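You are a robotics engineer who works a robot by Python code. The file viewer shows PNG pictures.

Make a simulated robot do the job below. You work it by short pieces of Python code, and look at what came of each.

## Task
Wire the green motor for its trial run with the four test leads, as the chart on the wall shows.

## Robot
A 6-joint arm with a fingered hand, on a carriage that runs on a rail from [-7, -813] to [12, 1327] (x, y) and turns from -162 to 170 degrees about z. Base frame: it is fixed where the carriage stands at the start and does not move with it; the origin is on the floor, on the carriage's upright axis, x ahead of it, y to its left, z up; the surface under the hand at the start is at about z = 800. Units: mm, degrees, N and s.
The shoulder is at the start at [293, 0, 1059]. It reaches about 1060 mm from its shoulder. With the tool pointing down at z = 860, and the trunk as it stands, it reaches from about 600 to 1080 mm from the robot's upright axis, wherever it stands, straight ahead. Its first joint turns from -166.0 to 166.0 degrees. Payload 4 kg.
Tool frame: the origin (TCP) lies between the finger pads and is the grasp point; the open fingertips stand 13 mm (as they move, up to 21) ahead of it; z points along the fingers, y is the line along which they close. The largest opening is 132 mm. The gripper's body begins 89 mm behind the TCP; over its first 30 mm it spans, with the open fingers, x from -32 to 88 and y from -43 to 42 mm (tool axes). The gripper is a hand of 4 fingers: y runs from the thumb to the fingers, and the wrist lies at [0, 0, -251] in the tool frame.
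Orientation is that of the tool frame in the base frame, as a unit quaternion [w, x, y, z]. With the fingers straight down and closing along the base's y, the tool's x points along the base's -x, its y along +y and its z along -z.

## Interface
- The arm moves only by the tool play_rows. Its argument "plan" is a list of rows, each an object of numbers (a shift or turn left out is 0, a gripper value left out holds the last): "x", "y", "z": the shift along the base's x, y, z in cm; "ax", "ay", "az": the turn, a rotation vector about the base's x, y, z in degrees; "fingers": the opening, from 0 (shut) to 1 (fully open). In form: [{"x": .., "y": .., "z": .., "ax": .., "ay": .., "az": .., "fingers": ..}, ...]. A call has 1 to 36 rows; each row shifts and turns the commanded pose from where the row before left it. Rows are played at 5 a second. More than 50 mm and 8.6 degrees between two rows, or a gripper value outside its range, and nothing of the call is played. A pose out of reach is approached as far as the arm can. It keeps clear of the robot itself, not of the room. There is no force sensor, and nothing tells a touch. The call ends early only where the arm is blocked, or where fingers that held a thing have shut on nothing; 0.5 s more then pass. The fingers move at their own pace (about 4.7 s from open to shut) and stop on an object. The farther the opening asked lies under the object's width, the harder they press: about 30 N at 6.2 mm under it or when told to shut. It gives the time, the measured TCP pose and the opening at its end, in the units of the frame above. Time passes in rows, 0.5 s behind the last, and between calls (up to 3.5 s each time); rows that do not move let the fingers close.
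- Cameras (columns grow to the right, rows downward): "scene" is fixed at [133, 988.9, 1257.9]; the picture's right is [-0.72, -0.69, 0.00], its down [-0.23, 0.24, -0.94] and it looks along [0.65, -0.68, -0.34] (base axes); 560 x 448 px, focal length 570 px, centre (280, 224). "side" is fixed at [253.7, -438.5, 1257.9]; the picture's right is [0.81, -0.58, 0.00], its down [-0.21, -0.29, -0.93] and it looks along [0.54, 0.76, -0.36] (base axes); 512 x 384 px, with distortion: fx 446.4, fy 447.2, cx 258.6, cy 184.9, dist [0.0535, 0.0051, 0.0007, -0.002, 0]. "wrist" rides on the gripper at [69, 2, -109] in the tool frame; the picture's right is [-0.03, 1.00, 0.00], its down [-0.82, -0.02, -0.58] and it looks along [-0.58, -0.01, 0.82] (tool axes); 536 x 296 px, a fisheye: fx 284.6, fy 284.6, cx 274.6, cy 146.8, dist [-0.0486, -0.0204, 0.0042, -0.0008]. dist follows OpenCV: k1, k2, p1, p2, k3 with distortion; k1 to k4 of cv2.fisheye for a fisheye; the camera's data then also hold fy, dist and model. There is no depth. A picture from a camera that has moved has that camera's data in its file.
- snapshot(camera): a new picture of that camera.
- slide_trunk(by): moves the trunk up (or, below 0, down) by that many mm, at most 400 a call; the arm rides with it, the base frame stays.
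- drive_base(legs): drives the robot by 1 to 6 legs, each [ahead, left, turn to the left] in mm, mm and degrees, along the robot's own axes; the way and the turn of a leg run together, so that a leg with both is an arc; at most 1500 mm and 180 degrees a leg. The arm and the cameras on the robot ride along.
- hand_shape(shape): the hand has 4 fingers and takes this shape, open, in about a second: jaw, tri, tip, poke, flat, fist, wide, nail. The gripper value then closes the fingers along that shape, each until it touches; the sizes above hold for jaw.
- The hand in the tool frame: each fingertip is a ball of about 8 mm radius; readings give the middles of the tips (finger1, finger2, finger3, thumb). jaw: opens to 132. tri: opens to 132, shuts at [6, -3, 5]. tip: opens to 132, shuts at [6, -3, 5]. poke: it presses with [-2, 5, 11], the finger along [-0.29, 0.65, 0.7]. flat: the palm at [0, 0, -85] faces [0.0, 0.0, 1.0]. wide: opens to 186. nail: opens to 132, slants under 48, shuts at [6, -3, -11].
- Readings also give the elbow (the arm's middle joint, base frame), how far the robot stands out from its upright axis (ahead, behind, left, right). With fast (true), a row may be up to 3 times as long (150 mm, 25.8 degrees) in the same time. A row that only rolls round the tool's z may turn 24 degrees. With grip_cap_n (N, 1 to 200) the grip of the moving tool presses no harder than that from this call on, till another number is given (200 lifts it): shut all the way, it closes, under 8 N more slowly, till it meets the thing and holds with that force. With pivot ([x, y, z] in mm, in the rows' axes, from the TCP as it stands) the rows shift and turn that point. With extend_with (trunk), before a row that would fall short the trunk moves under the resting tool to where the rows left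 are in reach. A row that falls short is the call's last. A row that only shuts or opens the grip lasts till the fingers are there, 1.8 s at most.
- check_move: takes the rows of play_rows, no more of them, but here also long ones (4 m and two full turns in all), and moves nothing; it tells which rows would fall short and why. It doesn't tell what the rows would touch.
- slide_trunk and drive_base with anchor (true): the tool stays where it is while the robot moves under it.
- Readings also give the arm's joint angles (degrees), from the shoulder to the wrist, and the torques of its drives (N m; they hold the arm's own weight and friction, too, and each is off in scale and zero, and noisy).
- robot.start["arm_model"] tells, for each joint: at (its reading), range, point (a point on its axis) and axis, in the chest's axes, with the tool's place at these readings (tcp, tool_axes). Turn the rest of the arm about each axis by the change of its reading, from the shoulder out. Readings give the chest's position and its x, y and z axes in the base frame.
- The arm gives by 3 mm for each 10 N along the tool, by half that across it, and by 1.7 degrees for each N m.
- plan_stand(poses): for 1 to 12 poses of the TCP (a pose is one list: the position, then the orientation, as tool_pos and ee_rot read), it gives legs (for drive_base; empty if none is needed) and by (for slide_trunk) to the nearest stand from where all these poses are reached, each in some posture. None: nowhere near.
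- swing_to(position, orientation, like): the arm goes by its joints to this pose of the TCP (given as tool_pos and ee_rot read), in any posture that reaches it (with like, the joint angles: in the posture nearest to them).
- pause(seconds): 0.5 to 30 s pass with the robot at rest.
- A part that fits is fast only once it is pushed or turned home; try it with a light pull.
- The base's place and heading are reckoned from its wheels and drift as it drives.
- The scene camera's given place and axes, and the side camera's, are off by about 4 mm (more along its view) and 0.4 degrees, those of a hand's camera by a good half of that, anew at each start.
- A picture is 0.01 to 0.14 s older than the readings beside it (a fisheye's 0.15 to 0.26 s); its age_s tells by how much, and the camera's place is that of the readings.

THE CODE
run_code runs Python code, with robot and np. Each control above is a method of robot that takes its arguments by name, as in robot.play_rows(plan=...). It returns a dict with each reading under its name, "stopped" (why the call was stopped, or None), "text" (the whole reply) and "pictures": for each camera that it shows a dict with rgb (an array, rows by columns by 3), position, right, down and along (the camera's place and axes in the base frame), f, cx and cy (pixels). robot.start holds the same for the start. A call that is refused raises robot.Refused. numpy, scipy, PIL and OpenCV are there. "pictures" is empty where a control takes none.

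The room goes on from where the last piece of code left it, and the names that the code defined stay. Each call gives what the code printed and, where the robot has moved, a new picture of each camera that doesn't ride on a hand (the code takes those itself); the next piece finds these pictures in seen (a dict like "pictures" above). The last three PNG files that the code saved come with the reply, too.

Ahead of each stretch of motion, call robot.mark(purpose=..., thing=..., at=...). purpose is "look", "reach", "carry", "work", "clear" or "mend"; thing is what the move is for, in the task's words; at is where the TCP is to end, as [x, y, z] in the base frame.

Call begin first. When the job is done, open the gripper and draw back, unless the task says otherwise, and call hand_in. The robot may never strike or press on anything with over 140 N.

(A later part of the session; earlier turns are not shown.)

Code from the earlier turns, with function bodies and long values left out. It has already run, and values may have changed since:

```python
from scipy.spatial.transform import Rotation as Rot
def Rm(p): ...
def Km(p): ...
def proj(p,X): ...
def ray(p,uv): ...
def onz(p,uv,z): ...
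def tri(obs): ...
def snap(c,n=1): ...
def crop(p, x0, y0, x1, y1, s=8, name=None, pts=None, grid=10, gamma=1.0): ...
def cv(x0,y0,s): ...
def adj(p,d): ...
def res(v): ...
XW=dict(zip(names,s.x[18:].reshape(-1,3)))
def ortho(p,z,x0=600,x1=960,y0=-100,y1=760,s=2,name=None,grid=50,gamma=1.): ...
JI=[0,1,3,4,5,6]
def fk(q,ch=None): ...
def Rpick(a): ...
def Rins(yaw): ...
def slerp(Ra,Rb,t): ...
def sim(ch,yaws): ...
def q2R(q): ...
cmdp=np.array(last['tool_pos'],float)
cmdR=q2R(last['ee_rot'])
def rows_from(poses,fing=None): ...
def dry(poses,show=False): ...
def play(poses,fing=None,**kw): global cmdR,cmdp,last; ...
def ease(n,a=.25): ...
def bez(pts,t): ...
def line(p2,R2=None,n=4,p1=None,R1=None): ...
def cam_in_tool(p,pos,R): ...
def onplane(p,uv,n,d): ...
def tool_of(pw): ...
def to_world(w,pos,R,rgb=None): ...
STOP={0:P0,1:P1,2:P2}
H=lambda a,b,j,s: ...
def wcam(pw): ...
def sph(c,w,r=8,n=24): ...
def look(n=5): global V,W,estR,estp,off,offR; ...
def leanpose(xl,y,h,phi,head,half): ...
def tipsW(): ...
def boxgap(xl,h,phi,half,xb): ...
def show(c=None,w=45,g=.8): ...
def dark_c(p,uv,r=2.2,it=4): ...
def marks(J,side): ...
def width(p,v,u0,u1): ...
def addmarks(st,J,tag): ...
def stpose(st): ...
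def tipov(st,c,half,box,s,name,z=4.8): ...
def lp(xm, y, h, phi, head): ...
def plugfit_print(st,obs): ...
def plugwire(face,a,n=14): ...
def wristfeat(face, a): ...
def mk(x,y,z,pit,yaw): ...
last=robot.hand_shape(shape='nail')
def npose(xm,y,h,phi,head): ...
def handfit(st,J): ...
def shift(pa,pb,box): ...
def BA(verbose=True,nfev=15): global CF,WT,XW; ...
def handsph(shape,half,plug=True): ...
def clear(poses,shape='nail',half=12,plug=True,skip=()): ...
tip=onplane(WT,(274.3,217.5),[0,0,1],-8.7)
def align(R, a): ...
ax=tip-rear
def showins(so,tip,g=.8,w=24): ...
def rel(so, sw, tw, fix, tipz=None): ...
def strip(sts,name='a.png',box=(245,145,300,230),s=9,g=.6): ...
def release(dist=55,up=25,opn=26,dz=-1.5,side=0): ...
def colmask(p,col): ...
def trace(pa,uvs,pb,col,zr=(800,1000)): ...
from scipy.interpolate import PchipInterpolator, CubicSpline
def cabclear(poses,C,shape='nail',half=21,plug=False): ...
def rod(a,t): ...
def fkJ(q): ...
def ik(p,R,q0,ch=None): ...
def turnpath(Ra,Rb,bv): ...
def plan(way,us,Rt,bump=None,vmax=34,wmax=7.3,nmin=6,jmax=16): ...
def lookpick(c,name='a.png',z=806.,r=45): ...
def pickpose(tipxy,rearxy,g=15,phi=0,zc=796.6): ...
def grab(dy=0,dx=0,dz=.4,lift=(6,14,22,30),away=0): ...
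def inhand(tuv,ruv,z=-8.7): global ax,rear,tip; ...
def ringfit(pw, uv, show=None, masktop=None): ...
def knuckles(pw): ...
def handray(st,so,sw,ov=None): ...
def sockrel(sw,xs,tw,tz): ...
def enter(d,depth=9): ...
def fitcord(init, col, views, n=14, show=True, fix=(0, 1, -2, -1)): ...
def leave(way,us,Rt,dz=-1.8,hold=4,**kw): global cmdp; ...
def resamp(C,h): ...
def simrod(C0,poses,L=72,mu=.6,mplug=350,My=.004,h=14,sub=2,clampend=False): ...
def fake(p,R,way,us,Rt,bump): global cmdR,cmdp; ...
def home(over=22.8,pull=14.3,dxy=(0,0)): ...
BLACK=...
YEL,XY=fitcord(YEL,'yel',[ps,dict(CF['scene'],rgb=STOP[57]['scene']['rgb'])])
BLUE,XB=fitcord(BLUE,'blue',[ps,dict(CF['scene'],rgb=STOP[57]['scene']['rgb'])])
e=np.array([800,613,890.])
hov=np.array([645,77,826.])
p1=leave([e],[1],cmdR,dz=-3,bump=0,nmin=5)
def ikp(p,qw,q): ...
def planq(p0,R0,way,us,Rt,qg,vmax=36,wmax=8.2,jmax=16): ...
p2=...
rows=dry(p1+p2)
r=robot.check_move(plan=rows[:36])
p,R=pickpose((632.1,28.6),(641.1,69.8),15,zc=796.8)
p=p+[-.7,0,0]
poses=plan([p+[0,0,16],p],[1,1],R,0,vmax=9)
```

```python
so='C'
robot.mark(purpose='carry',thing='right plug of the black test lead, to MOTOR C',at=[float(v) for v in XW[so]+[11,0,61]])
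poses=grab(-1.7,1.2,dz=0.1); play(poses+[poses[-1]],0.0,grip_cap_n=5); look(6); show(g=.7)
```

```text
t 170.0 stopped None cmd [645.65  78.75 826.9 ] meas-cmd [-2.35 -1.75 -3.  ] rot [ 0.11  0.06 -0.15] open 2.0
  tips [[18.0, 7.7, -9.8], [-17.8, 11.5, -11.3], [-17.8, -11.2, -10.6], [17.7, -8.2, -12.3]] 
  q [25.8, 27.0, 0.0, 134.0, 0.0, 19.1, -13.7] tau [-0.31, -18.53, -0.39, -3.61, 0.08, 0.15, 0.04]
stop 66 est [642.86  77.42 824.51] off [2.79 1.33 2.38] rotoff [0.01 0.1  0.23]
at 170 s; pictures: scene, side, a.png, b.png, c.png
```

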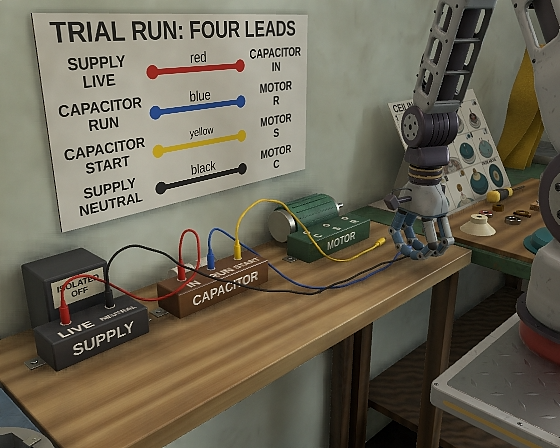

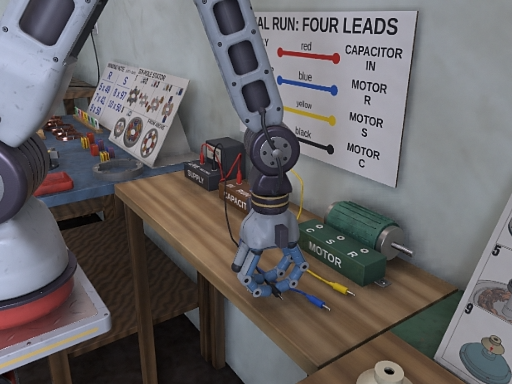

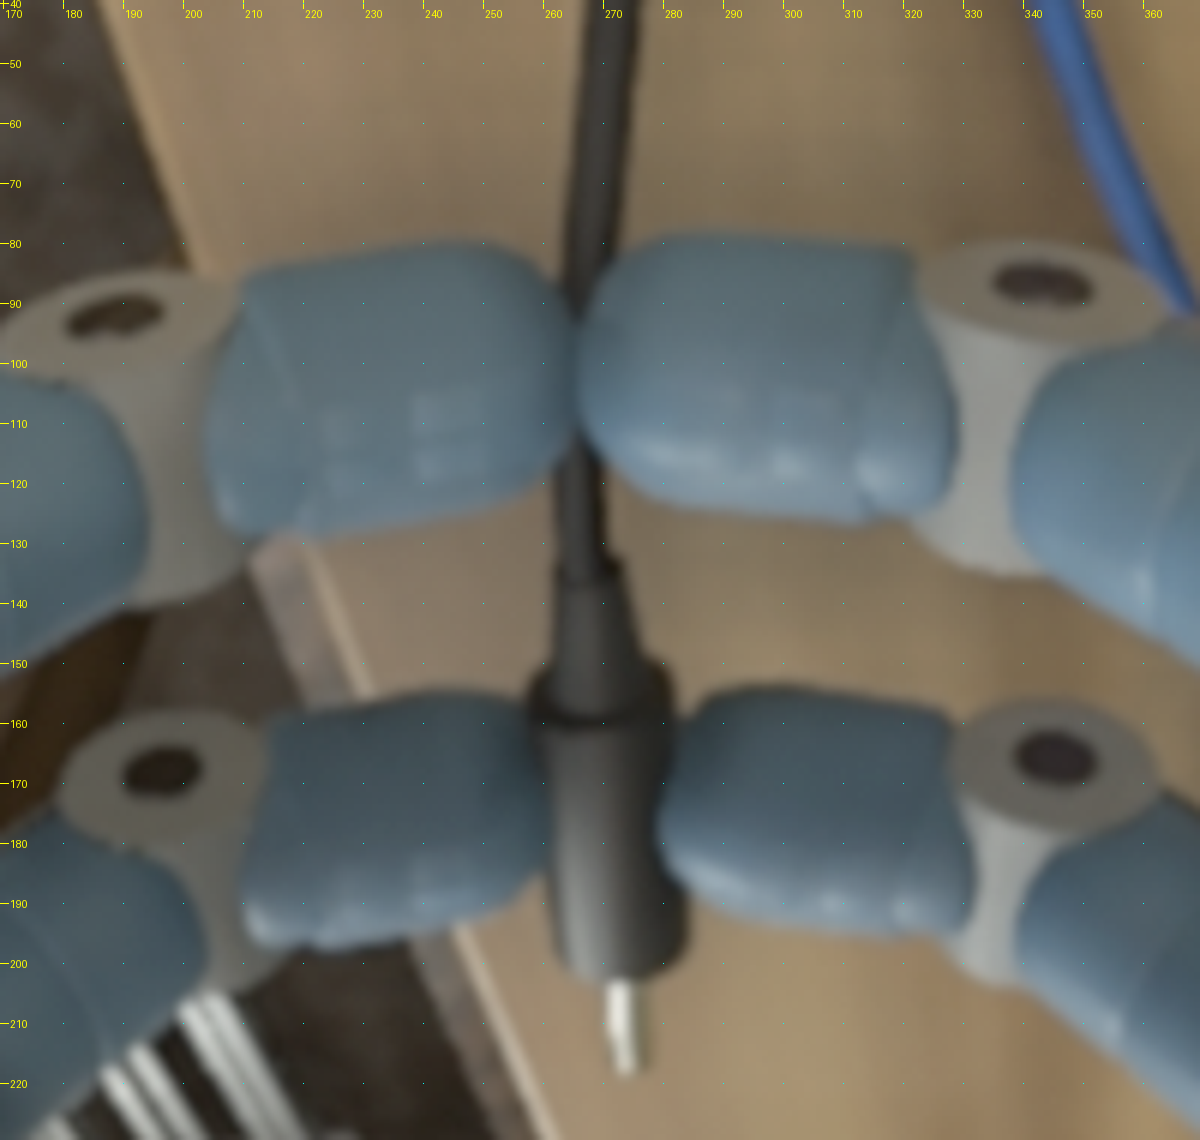

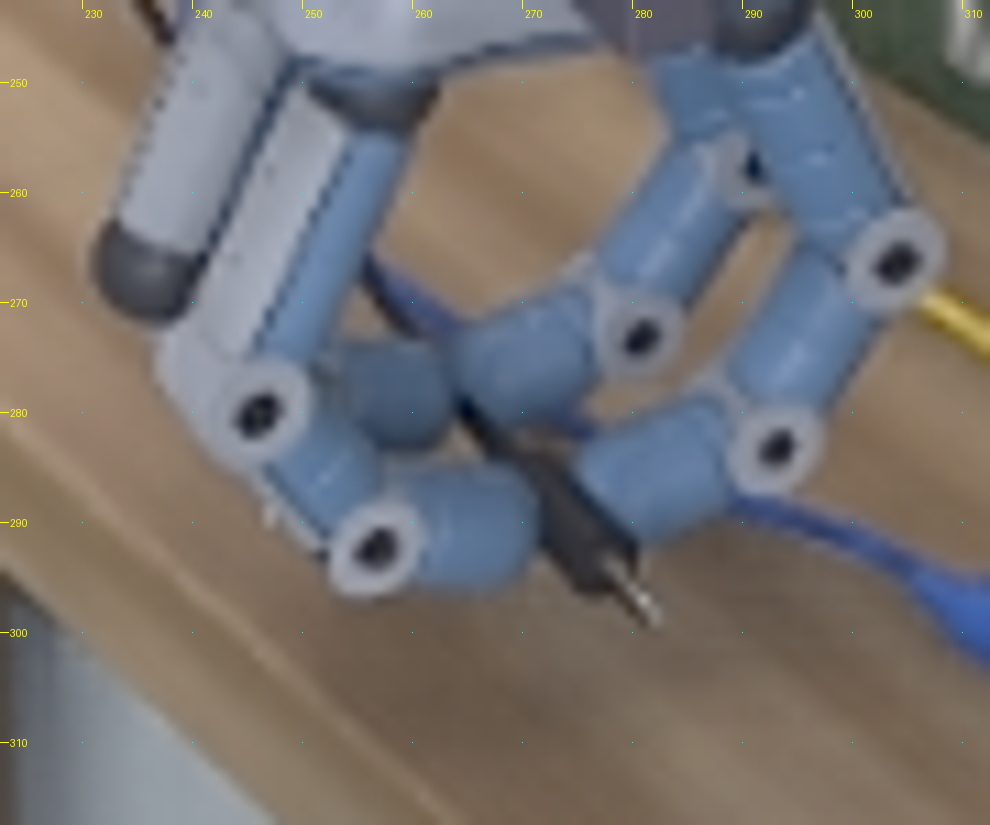

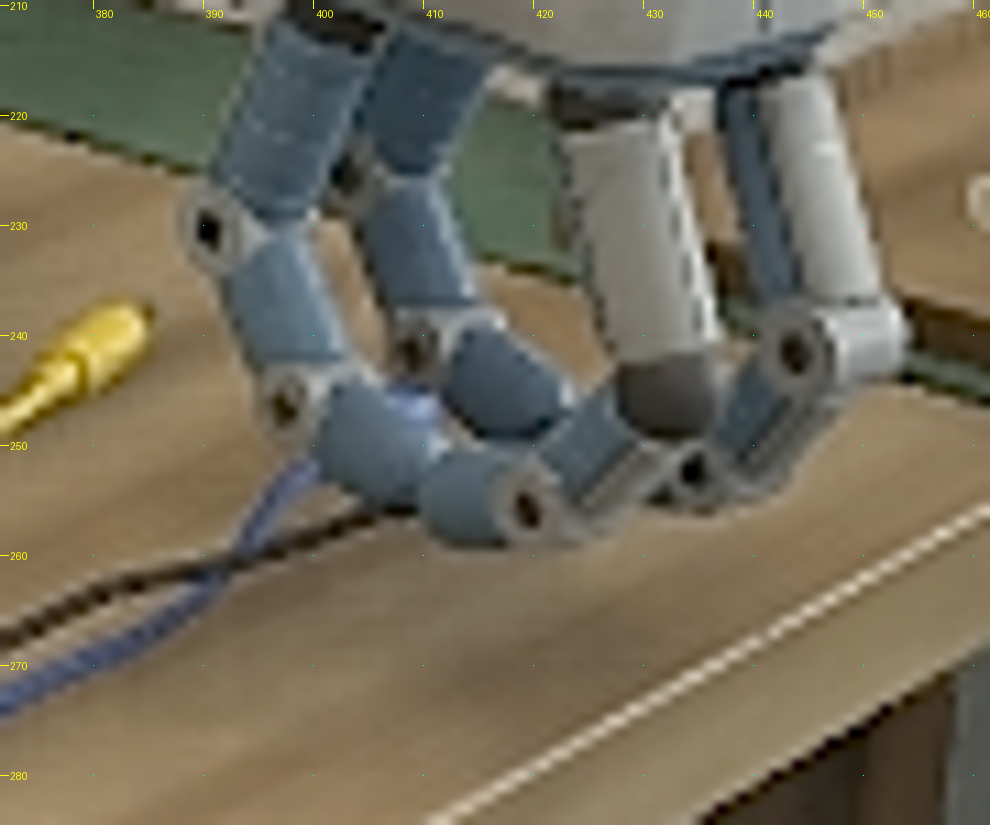

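```python
inhand((274.2,217.6),(269.6,155))
for yaw in (10,17,24):
    Rt=align(Rins(yaw),ax); tgt=XW[so]+[0,0,9]-Rt@(tip+[0,0,-1.8])+[4.2,1.2,1.3]
    poses=plan([[700,108,872],[785,148,905],tgt],[.35,.82,1],Rt); print(yaw,tgt); rows=dry(poses); clear(poses); cabclear(poses+[(tgt-[0,0,27],Rt)],YEL,half=11,plug=True)
```

```text
tip [-51.08   0.78  -8.7 ] rear [-8.48 -0.34 -8.7 ]
bump 0.5
10 [859.7  174.47 906.31]
rows 20 maxstep mm 21.3 deg 6.8 jstep [ 5.  3.  2. 14.  7. 14.] margin [120.  65.   5.  15.  17.  73.] end [ 20.  53. 137. 149.  98. -93.]
clear 30.1tab78 32.3tab78 34.9tab78 37.6tab76 38.8tab76 40.2tab76 41.6tab76 43.2tab76 44.9tab76 46.9tab76 49.4tab76 52.3tab76 55.1tab76 57.4tab76 45.8mot76 28.1mot76 15.1mot76 14.1mot76 13.8mot76 8.4cyl78
cord [75, 76, 78, 80, 82, 83, 82, 80, 79, 76, 68, 62, 57, 54, 53, 53, 34, 15, 2, -2, -4]
bump 0.4
17 [859.47 175.73 906.31]
rows 19 maxstep mm 23.3 deg 6.9 jstep [ 4.  3.  2. 14.  7. 14.] margin [121.  65.   8.  25.  20.  75.] end [ 24.  53. 134. 139.  95. -93.]
clear 30.3tab78 32.7tab78 35.7tab78 38.6tab76 40.2tab76 41.8tab76 43.4tab76 45.1tab76 46.9tab76 49.0tab76 51.5tab76 54.3tab76 56.8tab76 50.7mot76 32.3mot76 16.1mot76 14.2mot76 13.8mot76 8.5cyl78
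cord [75, 76, 78, 80, 83, 82, 81, 80, 79, 73, 65, 59, 55, 53, 54, 40, 19, 6, 2, -9]
bump 0.4
24 [859.08 176.96 906.31]
rows 19 maxstep mm 23.5 deg 6.7 jstep [ 4.  3.  2. 13.  6. 13.] margin [120.  65.  11.  35.  23.  78.] end [ 27.  53. 131. 129.  92. -91.]
clear 30.2tab78 32.3tab78 35.1tab78 37.8tab76 39.2tab76 40.6tab76 42.2tab76 43.8tab76 45.6tab76 47.7tab76 50.4tab76 53.4tab76 56.2tab76 49.9mot76 31.4mot76 15.7mot76 14.2mot76 12.7cyl39 8.2cyl39
cord [75, 76, 78, 79, 82, 81, 80, 78, 77, 72, 64, 58, 55, 53, 54, 43, 22, 9, 5, -7]
at 170 s; pictures: none, as the robot has not moved
```

```python
yaw=17
Rt=align(Rins(yaw),ax); tgt=XW[so]+[0,0,9]-Rt@(tip+[0,0,-1.8])+[3.6,1.2,1.5]
poses=plan([[700,108,872],[785,148,905],tgt],[.35,.82,1],Rt); rows=dry(poses); clear([(tgt-[3.6,1.2,29],Rt)],half=20,plug=False)
r=robot.check_move(plan=rows); print(r['text'])
if 'every row' in r['text']:
    robot.mark(purpose='carry',thing='right plug of the black test lead, to MOTOR C',at=tgt.tolist())
    play(poses+[poses[-1]]*2,0.0,grip_cap_n=20); look(8); showins(so,tip,g=.6); crop(V['wrist'],0,0,536,296,2,'c.png',grid=0,gamma=.8)
```

```text
bump 0.4
rows 19 maxstep mm 23.1 deg 6.9 jstep [ 4.  3.  2. 14.  7. 14.] margin [121.  65.   8.  25.  20.  75.] end [ 24.  53. 134. 139.  95. -93.]
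clear 4.3cyl39
every row is in reach
fingertips at the last pose, as now bent (base frame): [[850.0, 165.0, 923.0], [850.0, 162.0, 887.0], [844.0, 183.0, 888.0], [845.0, 179.0, 923.0]]
t 174.3 stopped None cmd [858.87 175.73 906.51] meas-cmd [-3.37  2.07 -2.81] rot [0.15 0.45 0.01] open 0.9
  tips [[17.8, 4.9, -10.6], [-17.5, 9.8, -11.3], [-17.6, -11.0, -11.9], [17.4, -5.7, -12.1]] 
  q [24.2, 52.7, 0.0, 134.8, 138.3, 95.3, -93.4] tau [-0.17, -23.03, -0.61, -0.94, 0.03, 1.3, -0.04]
stop 67 est [855.84 178.7  903.19] off [ 3.02 -2.97  3.31] rotoff [-0.08 -0.41 -0.1 ]
scene origin 282 201
side origin 295 195
tip-socket by readings [1.93 4.75 7.25]
at 174 s; pictures: scene, side, a.png, b.png, c.png
```

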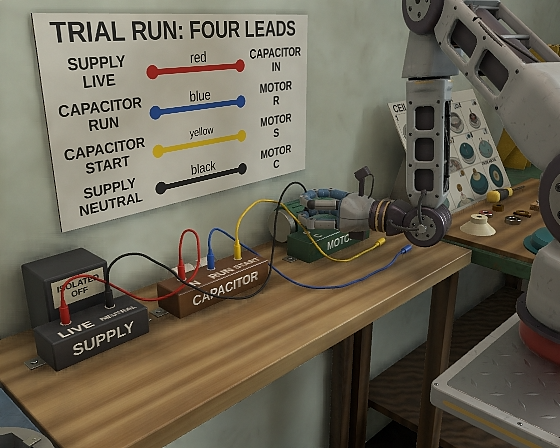

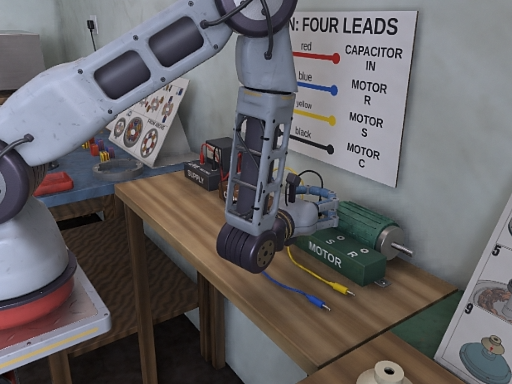

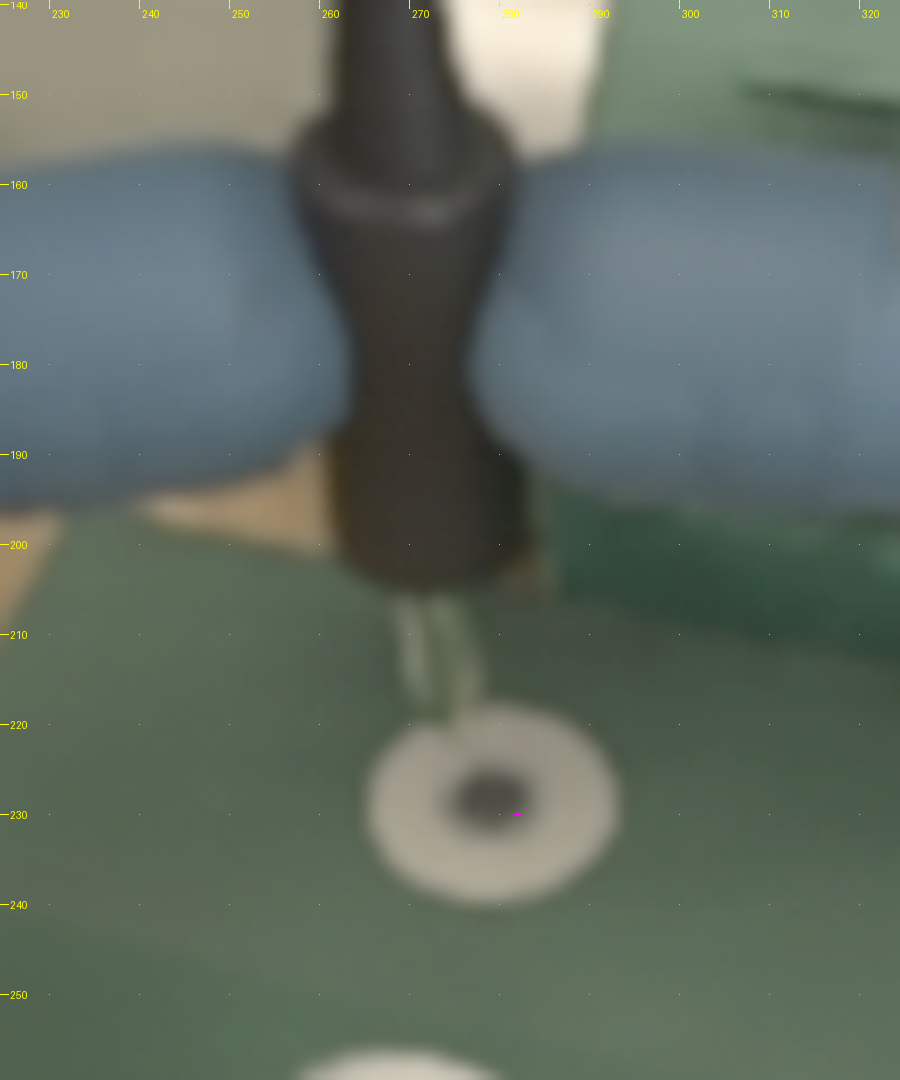

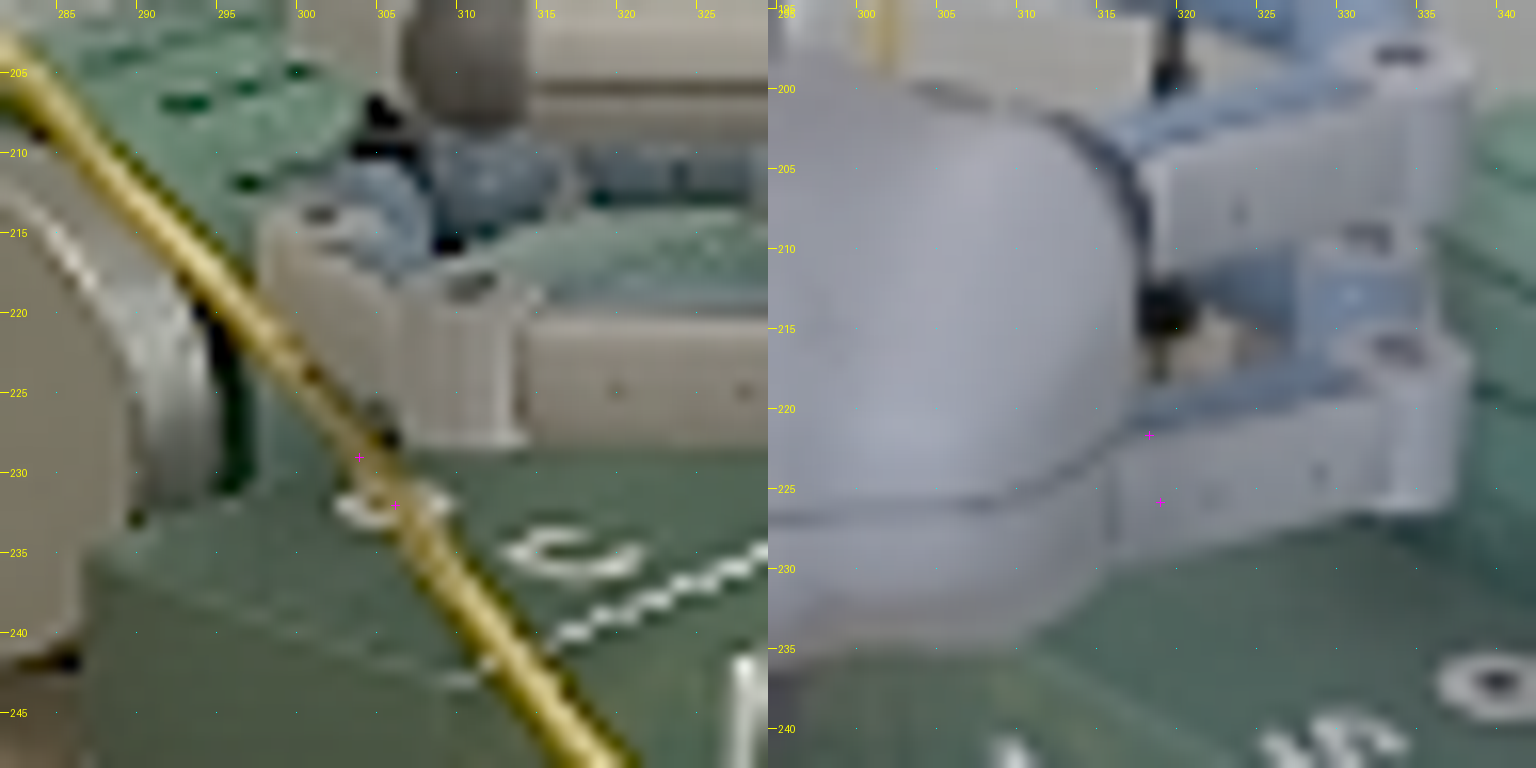

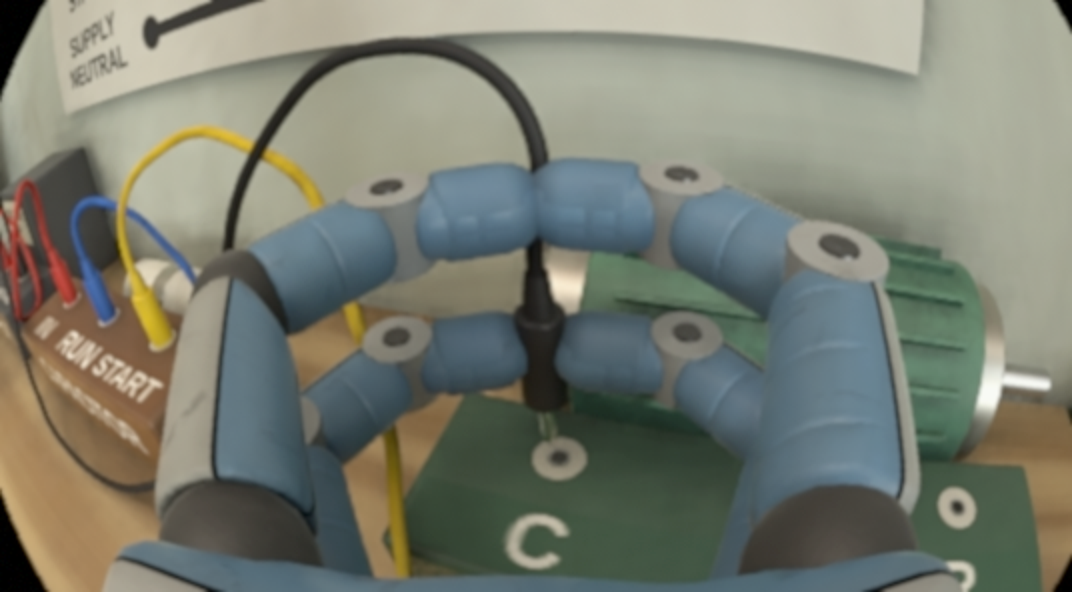

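```python
x,e_=ringfit(V['wrist'],(279,228.8),masktop=222); sw=proj(WT,x[:3])[0]; print(x,sw,dark_c(V['wrist'],(279,228.5),7))
strip([65,66,67],'a.png',(245,125,300,230),9,g=.5)
handray(67,so,sw,'b.png'); print('by cmd',XW[so][2]-cmdp[2]+.9)
print(onplane(WT,(274.2,220),[1,0,0],-51.3))
d=sockrel(sw,-59.5,(274.2,220),-10.3)
```

```text
[-64.19   3.39  -6.25   1.14] [279.19 228.7 ] [279.16 228.23]
scene socket x in tool [-58.94 -58.71 -57.24 -58.08 -51.56] miss [1.25 0.96 0.87 0.19 1.19]
side socket x in tool [-58.26 -58.23 -58.78 -58.12 -57.59] miss [0.   0.12 0.19 0.72 0.36]
by cmd -60.68740255391592
[-51.3    0.77 -10.25]
socket [-59.5    3.39  -9.93] tip [-51.23   0.77 -10.3 ] tip-socket [-1.06  2.19  8.33]
at 174 s; pictures: a.png, b.png
```

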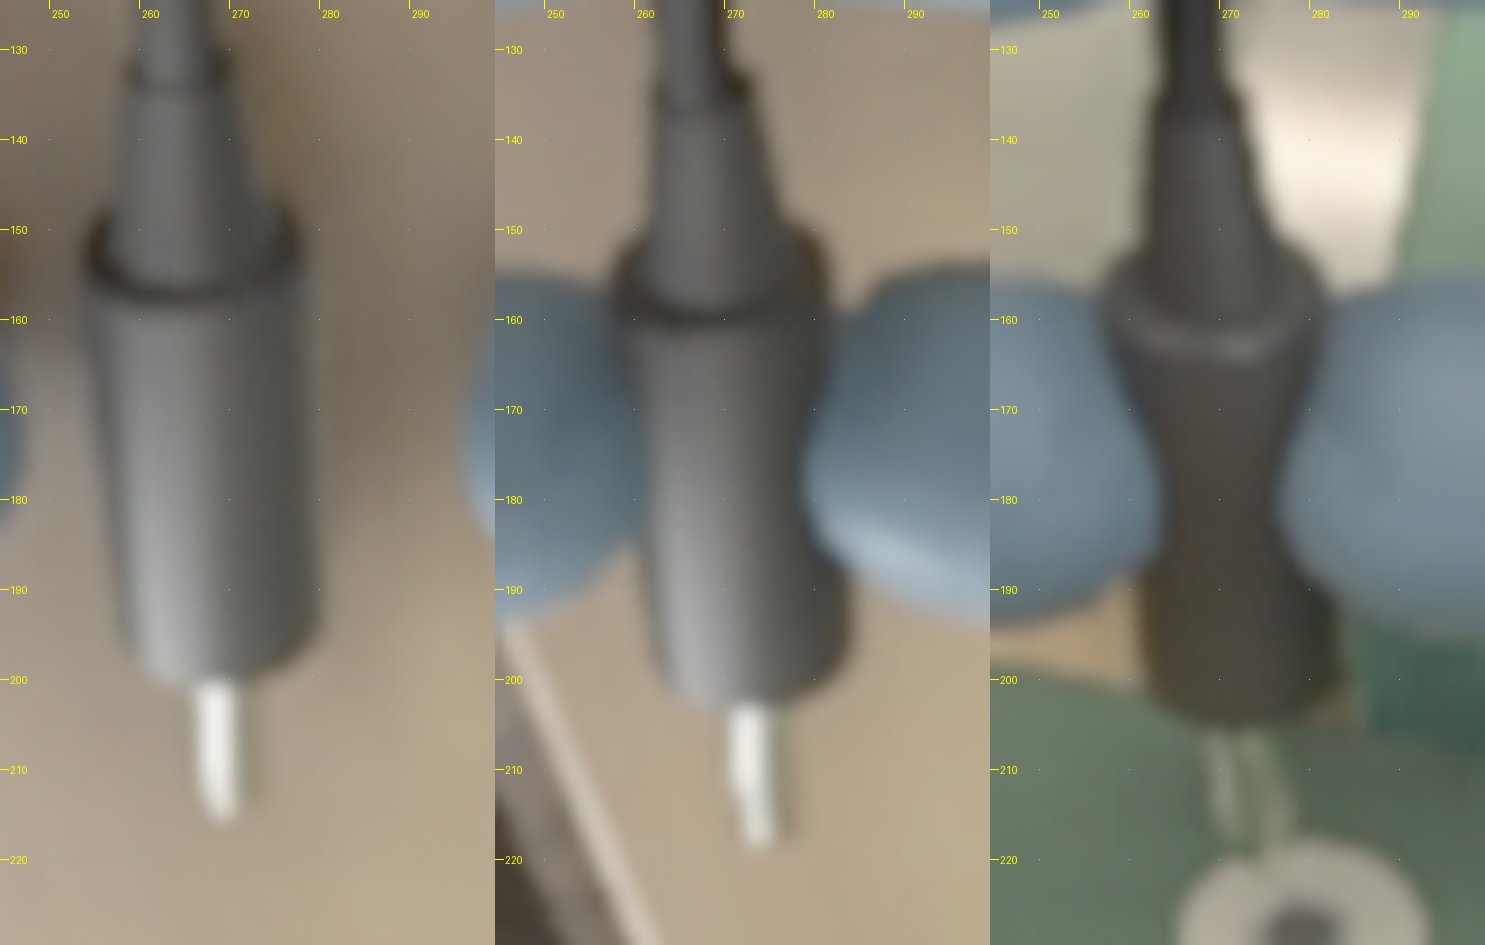

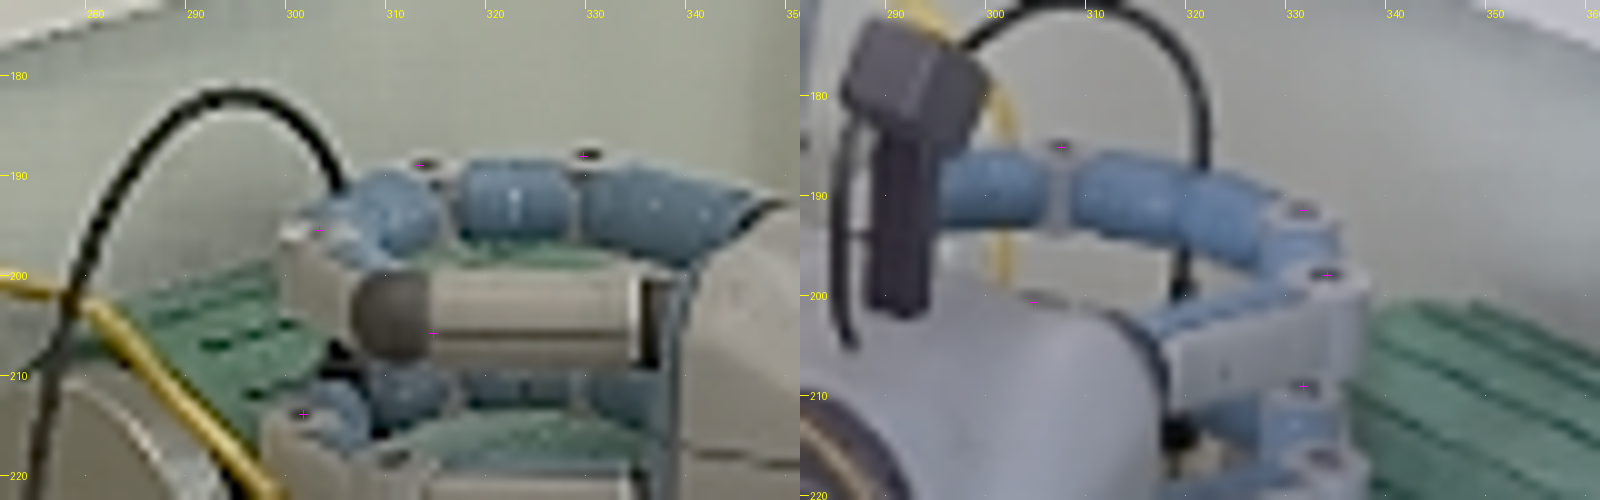

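```python
d=sockrel(sw,-58.7,(274.2,220),-10.3); ztop=cmdp[2]-d[2]
robot.mark(purpose='carry',thing='right plug of the black test lead, into MOTOR C',at=[float(cmdp[0]-d[0]),float(cmdp[1]-d[1]),float(ztop-16.5)])
play(enter(d*[1,.92,1])); look(6); strip([67,68],box=(245,140,305,245),g=.5)
```

```text
socket [-58.7    3.39 -10.56] tip [-51.23   0.77 -10.3 ] tip-socket [-0.46  2.39  7.53]
t 175.8 stopped None cmd [859.33 173.53 889.98] meas-cmd [-1.53  0.37  0.42] rot [0.23 0.46 0.25] open 0.8
  tips [[17.8, 4.9, -10.6], [-17.5, 9.8, -11.3], [-17.6, -11.0, -11.9], [17.4, -5.7, -12.1]] 
  q [24.4, 55.1, 0.0, 133.4, 138.1, 96.0, -94.0] tau [0.35, -21.58, -1.25, 0.16, 0.14, 0.28, -0.1]
stop 68 est [857.25 175.85 887.94] off [ 2.08 -2.32  2.04] rotoff [-0.18 -0.42 -0.07]
at 176 s; pictures: scene, side, a.png
```

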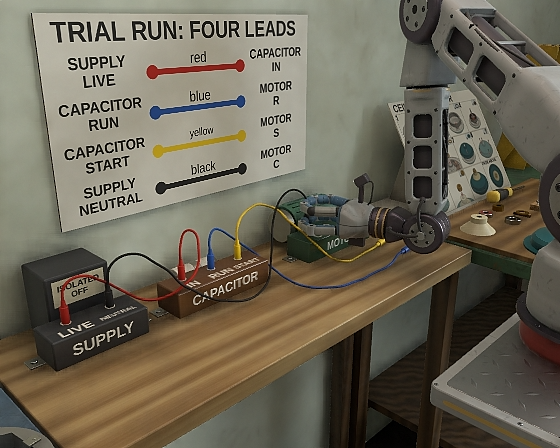

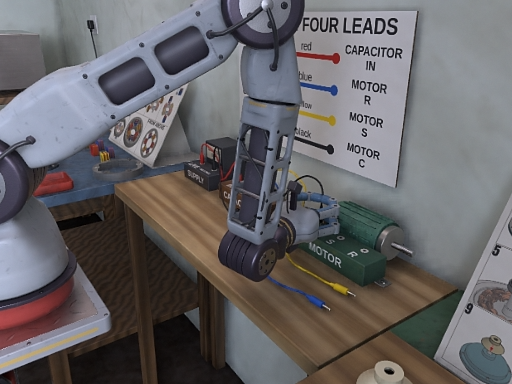

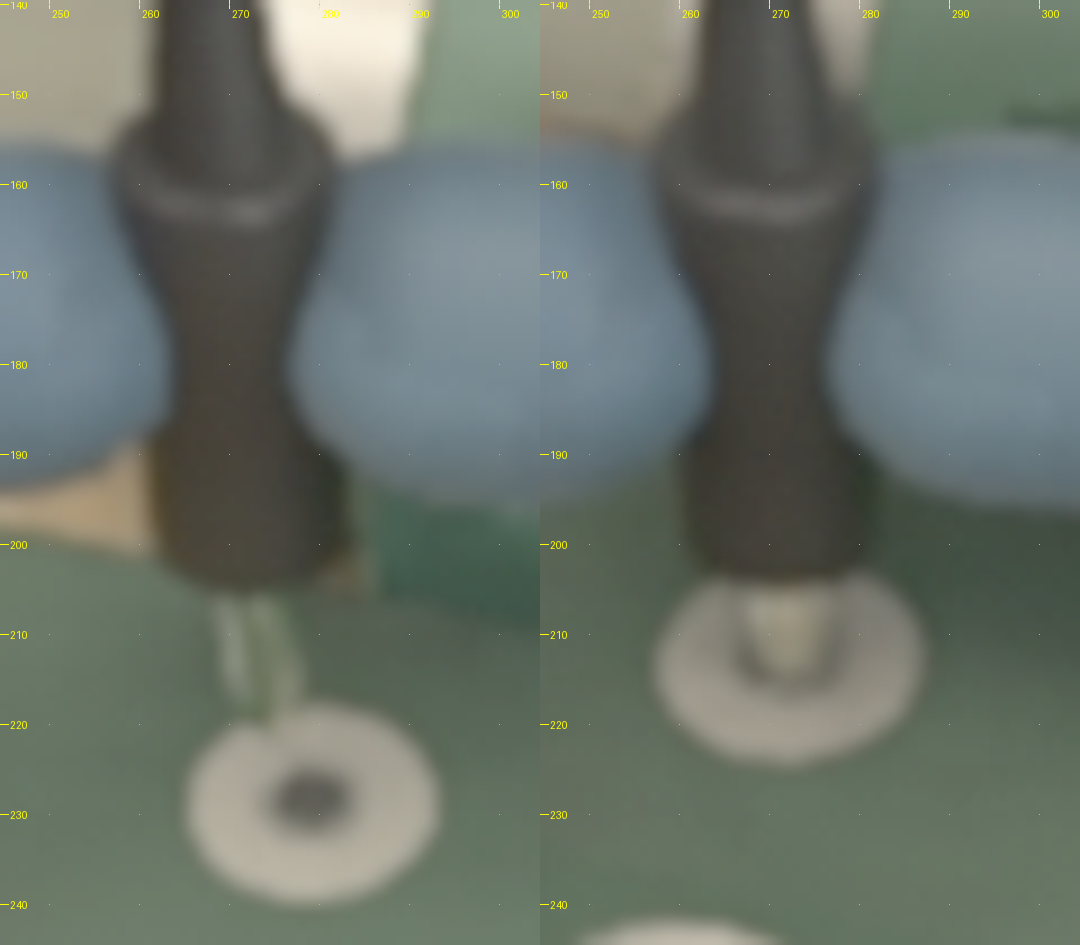

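```python
ztop=897.2
robot.mark(purpose='work',thing='black plug in MOTOR C: press home and try with a light pull',at=[float(cmdp[0]),float(cmdp[1]),float(ztop-16.5)])
home(pull=14.1,dxy=(0,0.4)); ortho(CF['side'],805,600,900,-100,400,3,'b.png',20)
```

```text
t 177.5 stopped None cmd [859.33 173.93 874.4 ] meas-cmd [-1.23  0.87  3.5 ] rot [0.01 0.27 0.17] open 0.8
  tips [[17.8, 4.9, -10.6], [-17.5, 9.8, -11.3], [-17.6, -11.0, -11.9], [17.4, -5.7, -12.1]] 
  q [24.4, 57.0, 0.0, 132.5, 138.0, 96.8, -94.7] tau [0.51, -16.62, -0.6, 1.15, 0.67, -2.54, -0.06]
stop 69 est [856.44 176.27 877.06] off [ 2.89 -2.34 -2.66] rotoff [-0.07 -0.37 -0.04]
t 179.0 stopped None cmd [859.33 173.93 883.1 ] meas-cmd [-1.33  0.87 -3.4 ] rot [0.07 0.44 0.09] open 0.8
  tips [[17.8, 4.9, -10.6], [-17.5, 9.8, -11.3], [-17.6, -11.0, -11.9], [17.4, -5.7, -12.1]] 
  q [24.4, 56.6, 0.0, 132.9, 138.0, 96.7, -94.7] tau [-0.52, -26.57, -0.6, -1.63, -0.29, 2.63, -0.14]
stop 70 est [857.21 175.28 879.12] off [ 2.12 -1.35  3.98] rotoff [-0.15 -0.2  -0.1 ]
hand moved under pull (px) (array([1.04, 2.95]), 0.996)
at 181 s; pictures: scene, side, a.png, c.png, b.png
```

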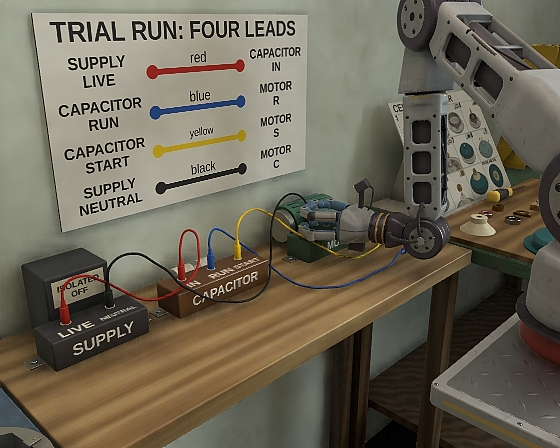

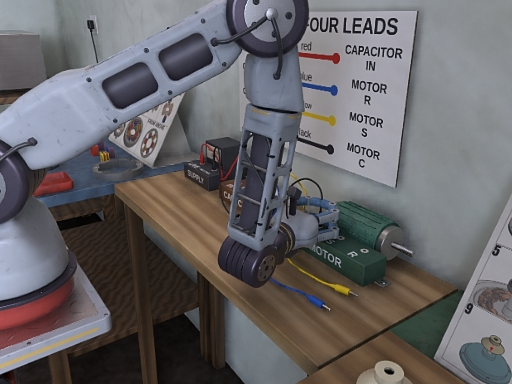

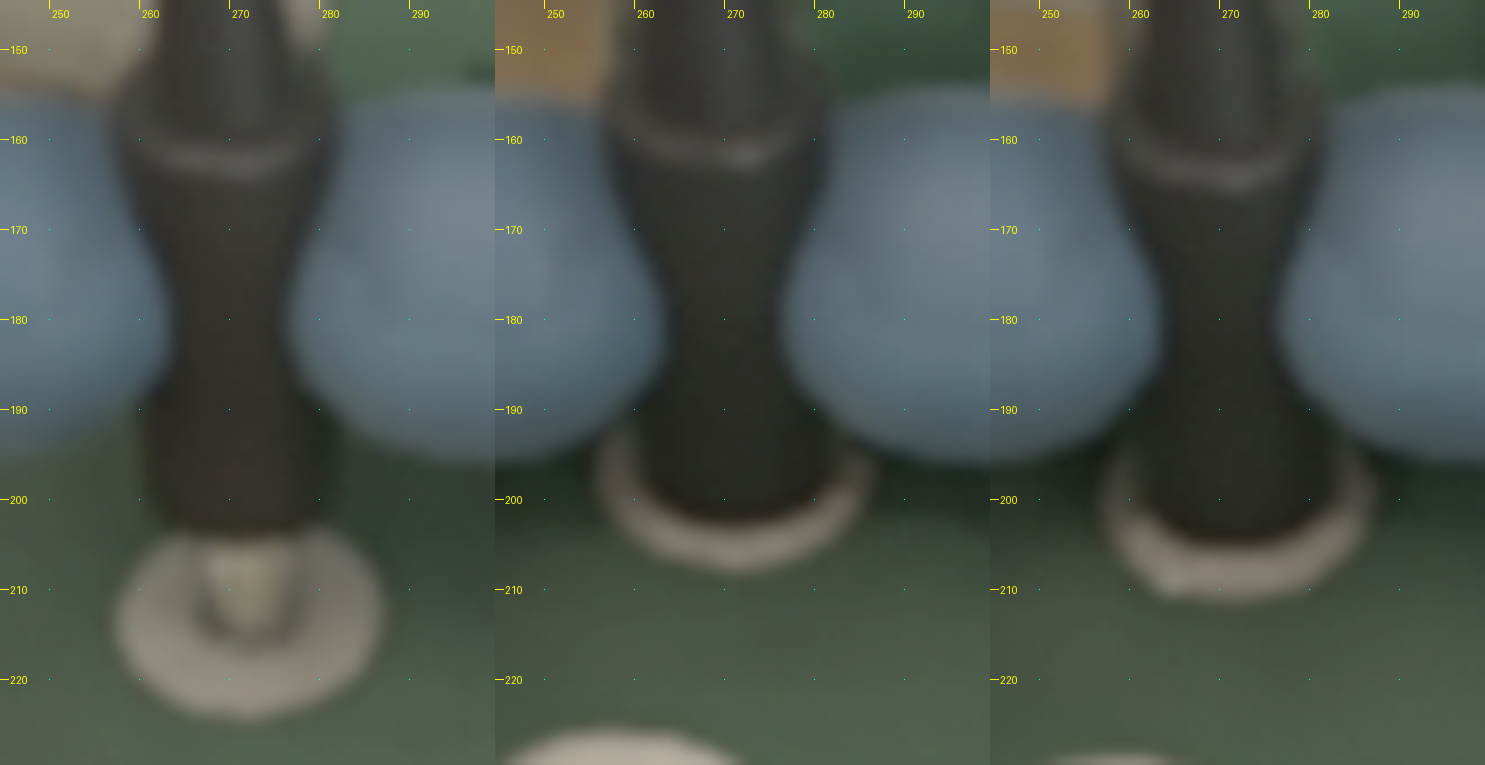

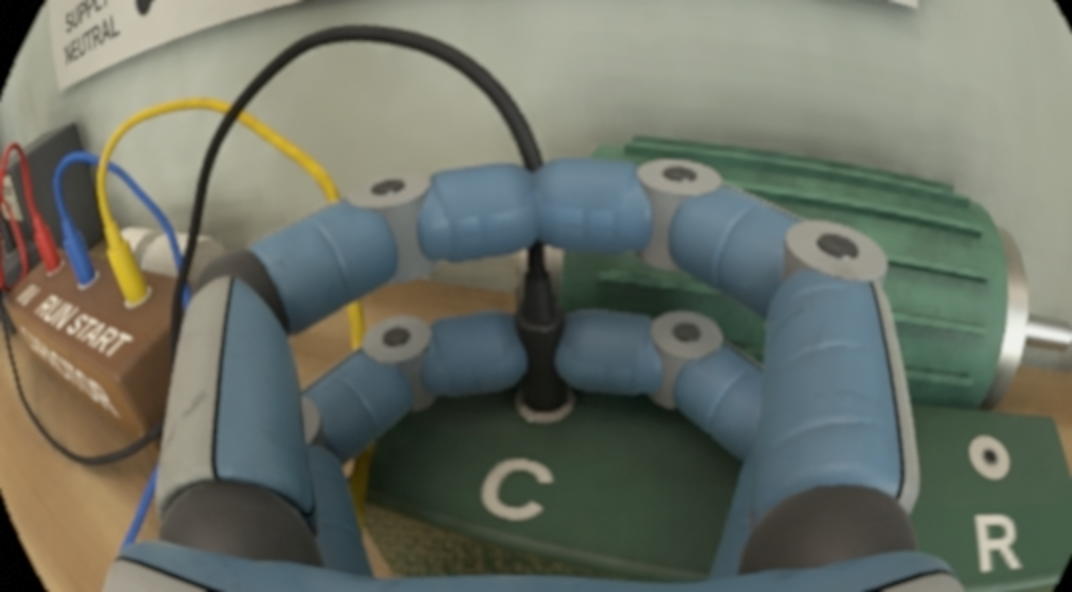

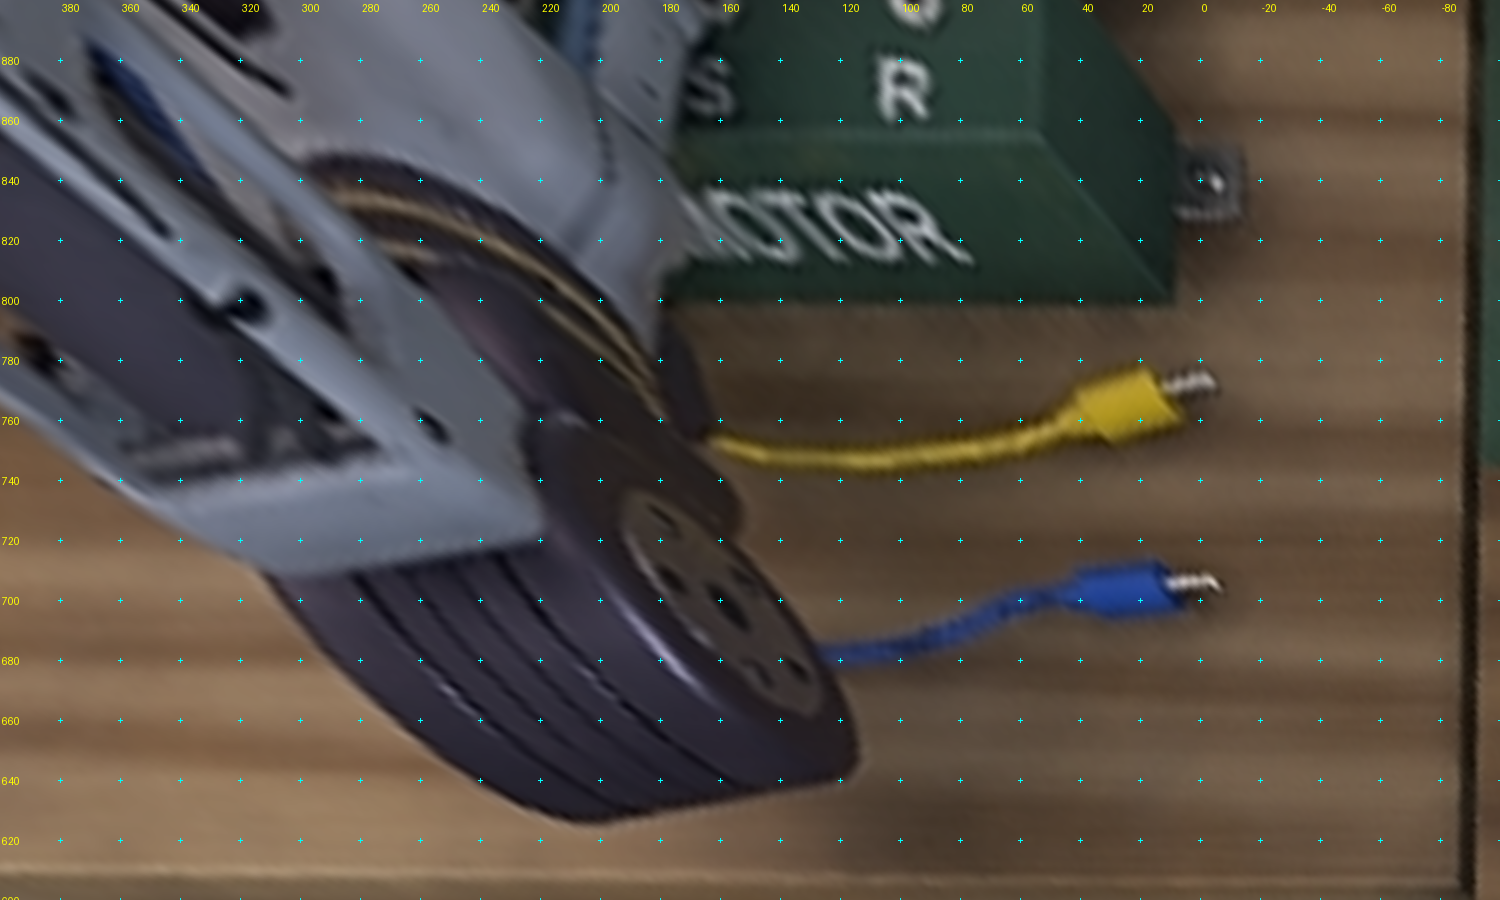

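```python
look(10)
def gap(st,u,ch=2):
    a=((STOP[st]['wrist']['rgb'][190:222,u-2:u+3,ch]/255.)**2.2).mean(1); v=np.arange(190,222); vv=np.arange(190,221,.02); b=CubicSpline(v,a)(vv)
    lo=np.searchsorted(vv,196); i=lo+b[lo:].argmax(); l=b[max(i-330,0):i-230].mean(); r=b[i+250:i+350].mean()
    j=i-np.argmax(b[i::-1]<(b[i]+l)/2); k=i+np.argmax(b[i:]<(b[i]+r)/2); return round(vv[j],1),round(vv[k],1),round(vv[k]-vv[j],2)
for st,u in ((35,270),(36,270),(44,272),(45,271),(51,272),(52,271),(53,271),(60,272),(61,272),(62,270),(69,271),(70,272),(71,272)): print(st,[float(x) for x in gap(st,u)])
strip([60,62,69,71],box=(250,180,295,220),s=9,g=.5)
```

```text
stop 71 est [857.21 175.28 879.12] off [ 2.12 -1.35  3.98] rotoff [-0.15 -0.2  -0.1 ]
code118:4: RuntimeWarning: Mean of empty slice.
  lo=np.searchsorted(vv,196); i=lo+b[lo:].argmax(); l=b[max(i-330,0):i-230].mean(); r=b[i+250:i+350].mean()
numpy/_core/_methods.py:144: RuntimeWarning: invalid value encountered in scalar divide
  ret = ret.dtype.type(ret / rcount)
35 [220.2, 221.0, 0.76]
36 [220.3, 221.0, 0.72]
44 [196.0, 199.4, 3.38]
45 [196.0, 199.5, 3.54]
51 [205.6, 210.2, 4.64]
52 [205.6, 209.1, 3.44]
53 [206.3, 209.9, 3.58]
60 [204.6, 207.5, 2.9]
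61 [205.5, 208.7, 3.22]
62 [206.4, 209.6, 3.24]
69 [204.1, 207.3, 3.22]
70 [206.4, 210.3, 3.92]
71 [206.4, 210.2, 3.82]
at 181 s; pictures: a.png
```

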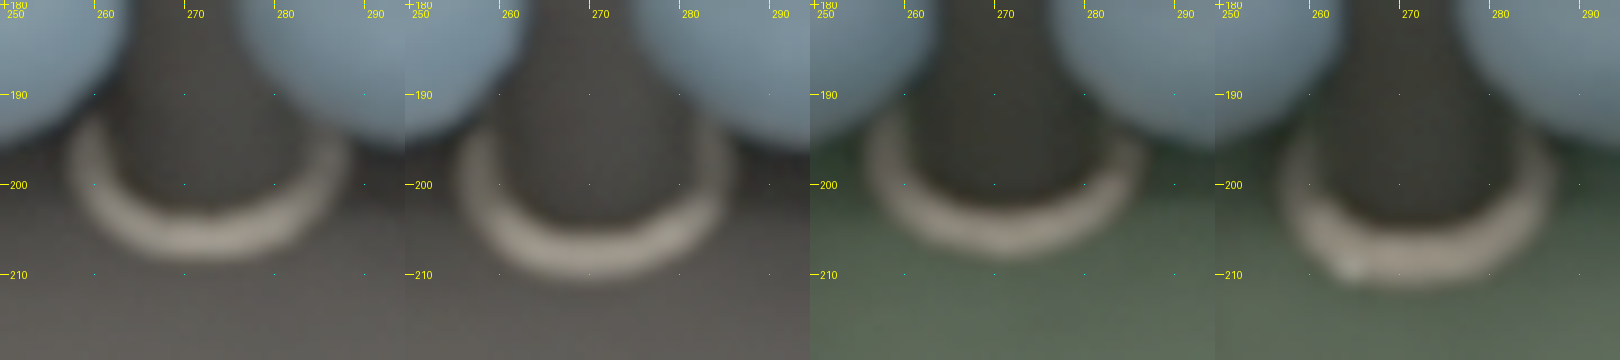

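```python
b=cmdp.copy(); at=lambda z:(np.r_[b[:2],z],cmdR)
play([at(z) for z in (879.5,876,874.4,874.4,877.5,879.6,879.6)]); look(8); print(gap(72,271))
e=np.array([812,158,889.]); hov=np.array([703.5,43,826.])
p1=leave([e],[1],cmdR,dz=0.8,bump=0,nmin=5)
k=(cmdp,cmdR); cmdp=e
p2=plan([[750,110,897],[708,54,860],hov],[.38,.9,1],Rpick(-84),.4); cmdp,cmdR=k
rows=dry(p1+p2); clear(p1+p2,half=20,plug=False); cabclear(p1+p2,YEL,half=20); print(robot.check_move(plan=rows)['text'])
strip([60,69,71,72],box=(250,180,295,220),s=9,g=.5)
```

```text
t 182.6 stopped None cmd [859.33 173.93 879.6 ] meas-cmd [-2.43 -1.23 -0.5 ] rot [0.01 0.27 0.17] open 0.8
  tips [[17.8, 4.9, -10.6], [-17.5, 9.8, -11.3], [-17.6, -11.0, -11.9], [17.4, -5.7, -12.1]] 
  q [24.6, 56.8, 0.0, 132.6, 137.8, 96.8, -94.6] tau [0.26, -24.5, -1.28, -1.36, 0.71, 1.46, -0.14]
stop 72 est [857.77 175.07 877.52] off [ 1.56 -1.14  2.08] rotoff [-0.17 -0.26 -0.19]
(np.float64(206.0), np.float64(208.8), np.float64(2.86))
rows 29 maxstep mm 15.7 deg 6.8 jstep [ 3.  4.  2. 12.  7. 11.] margin [120.  61.   8.  26.  16.  70.] end [ 27.  32. 122.  -0.  26. -33.]
clear 0.3cyl39 0.3cyl39 0.3cyl39 0.3cyl39 4.8cyl39 11.3mot44 14.2mot44 17.4mot40 18.3mot39 20.3mot39 26.0mot34 33.8mot34 42.0mot34 50.0mot34 57.5mot34 64.3mot34 67.7tab56 66.1tab56 64.3tab56 62.7tab56 61.5tab56 60.5tab56 59.8tab56 58.9tab56 56.3tab51 51.2tab51 44.6tab51 35.6tab51 28.5tab0
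cord [-6, -6, -6, -6, -8, -5, 7, 19, 23, 27, 37, 49, 59, 66, 70, 74, 77, 78, 80, 79, 78, 76, 73, 70, 66, 59, 49, 37, 30]
every row is in reach
fingertips at the last pose, as now bent (base frame): [[705.0, 61.0, 836.0], [714.0, 26.0, 837.0], [693.0, 24.0, 837.0], [694.0, 60.0, 837.0]]
at 183 s; pictures: scene, side, a.png
```

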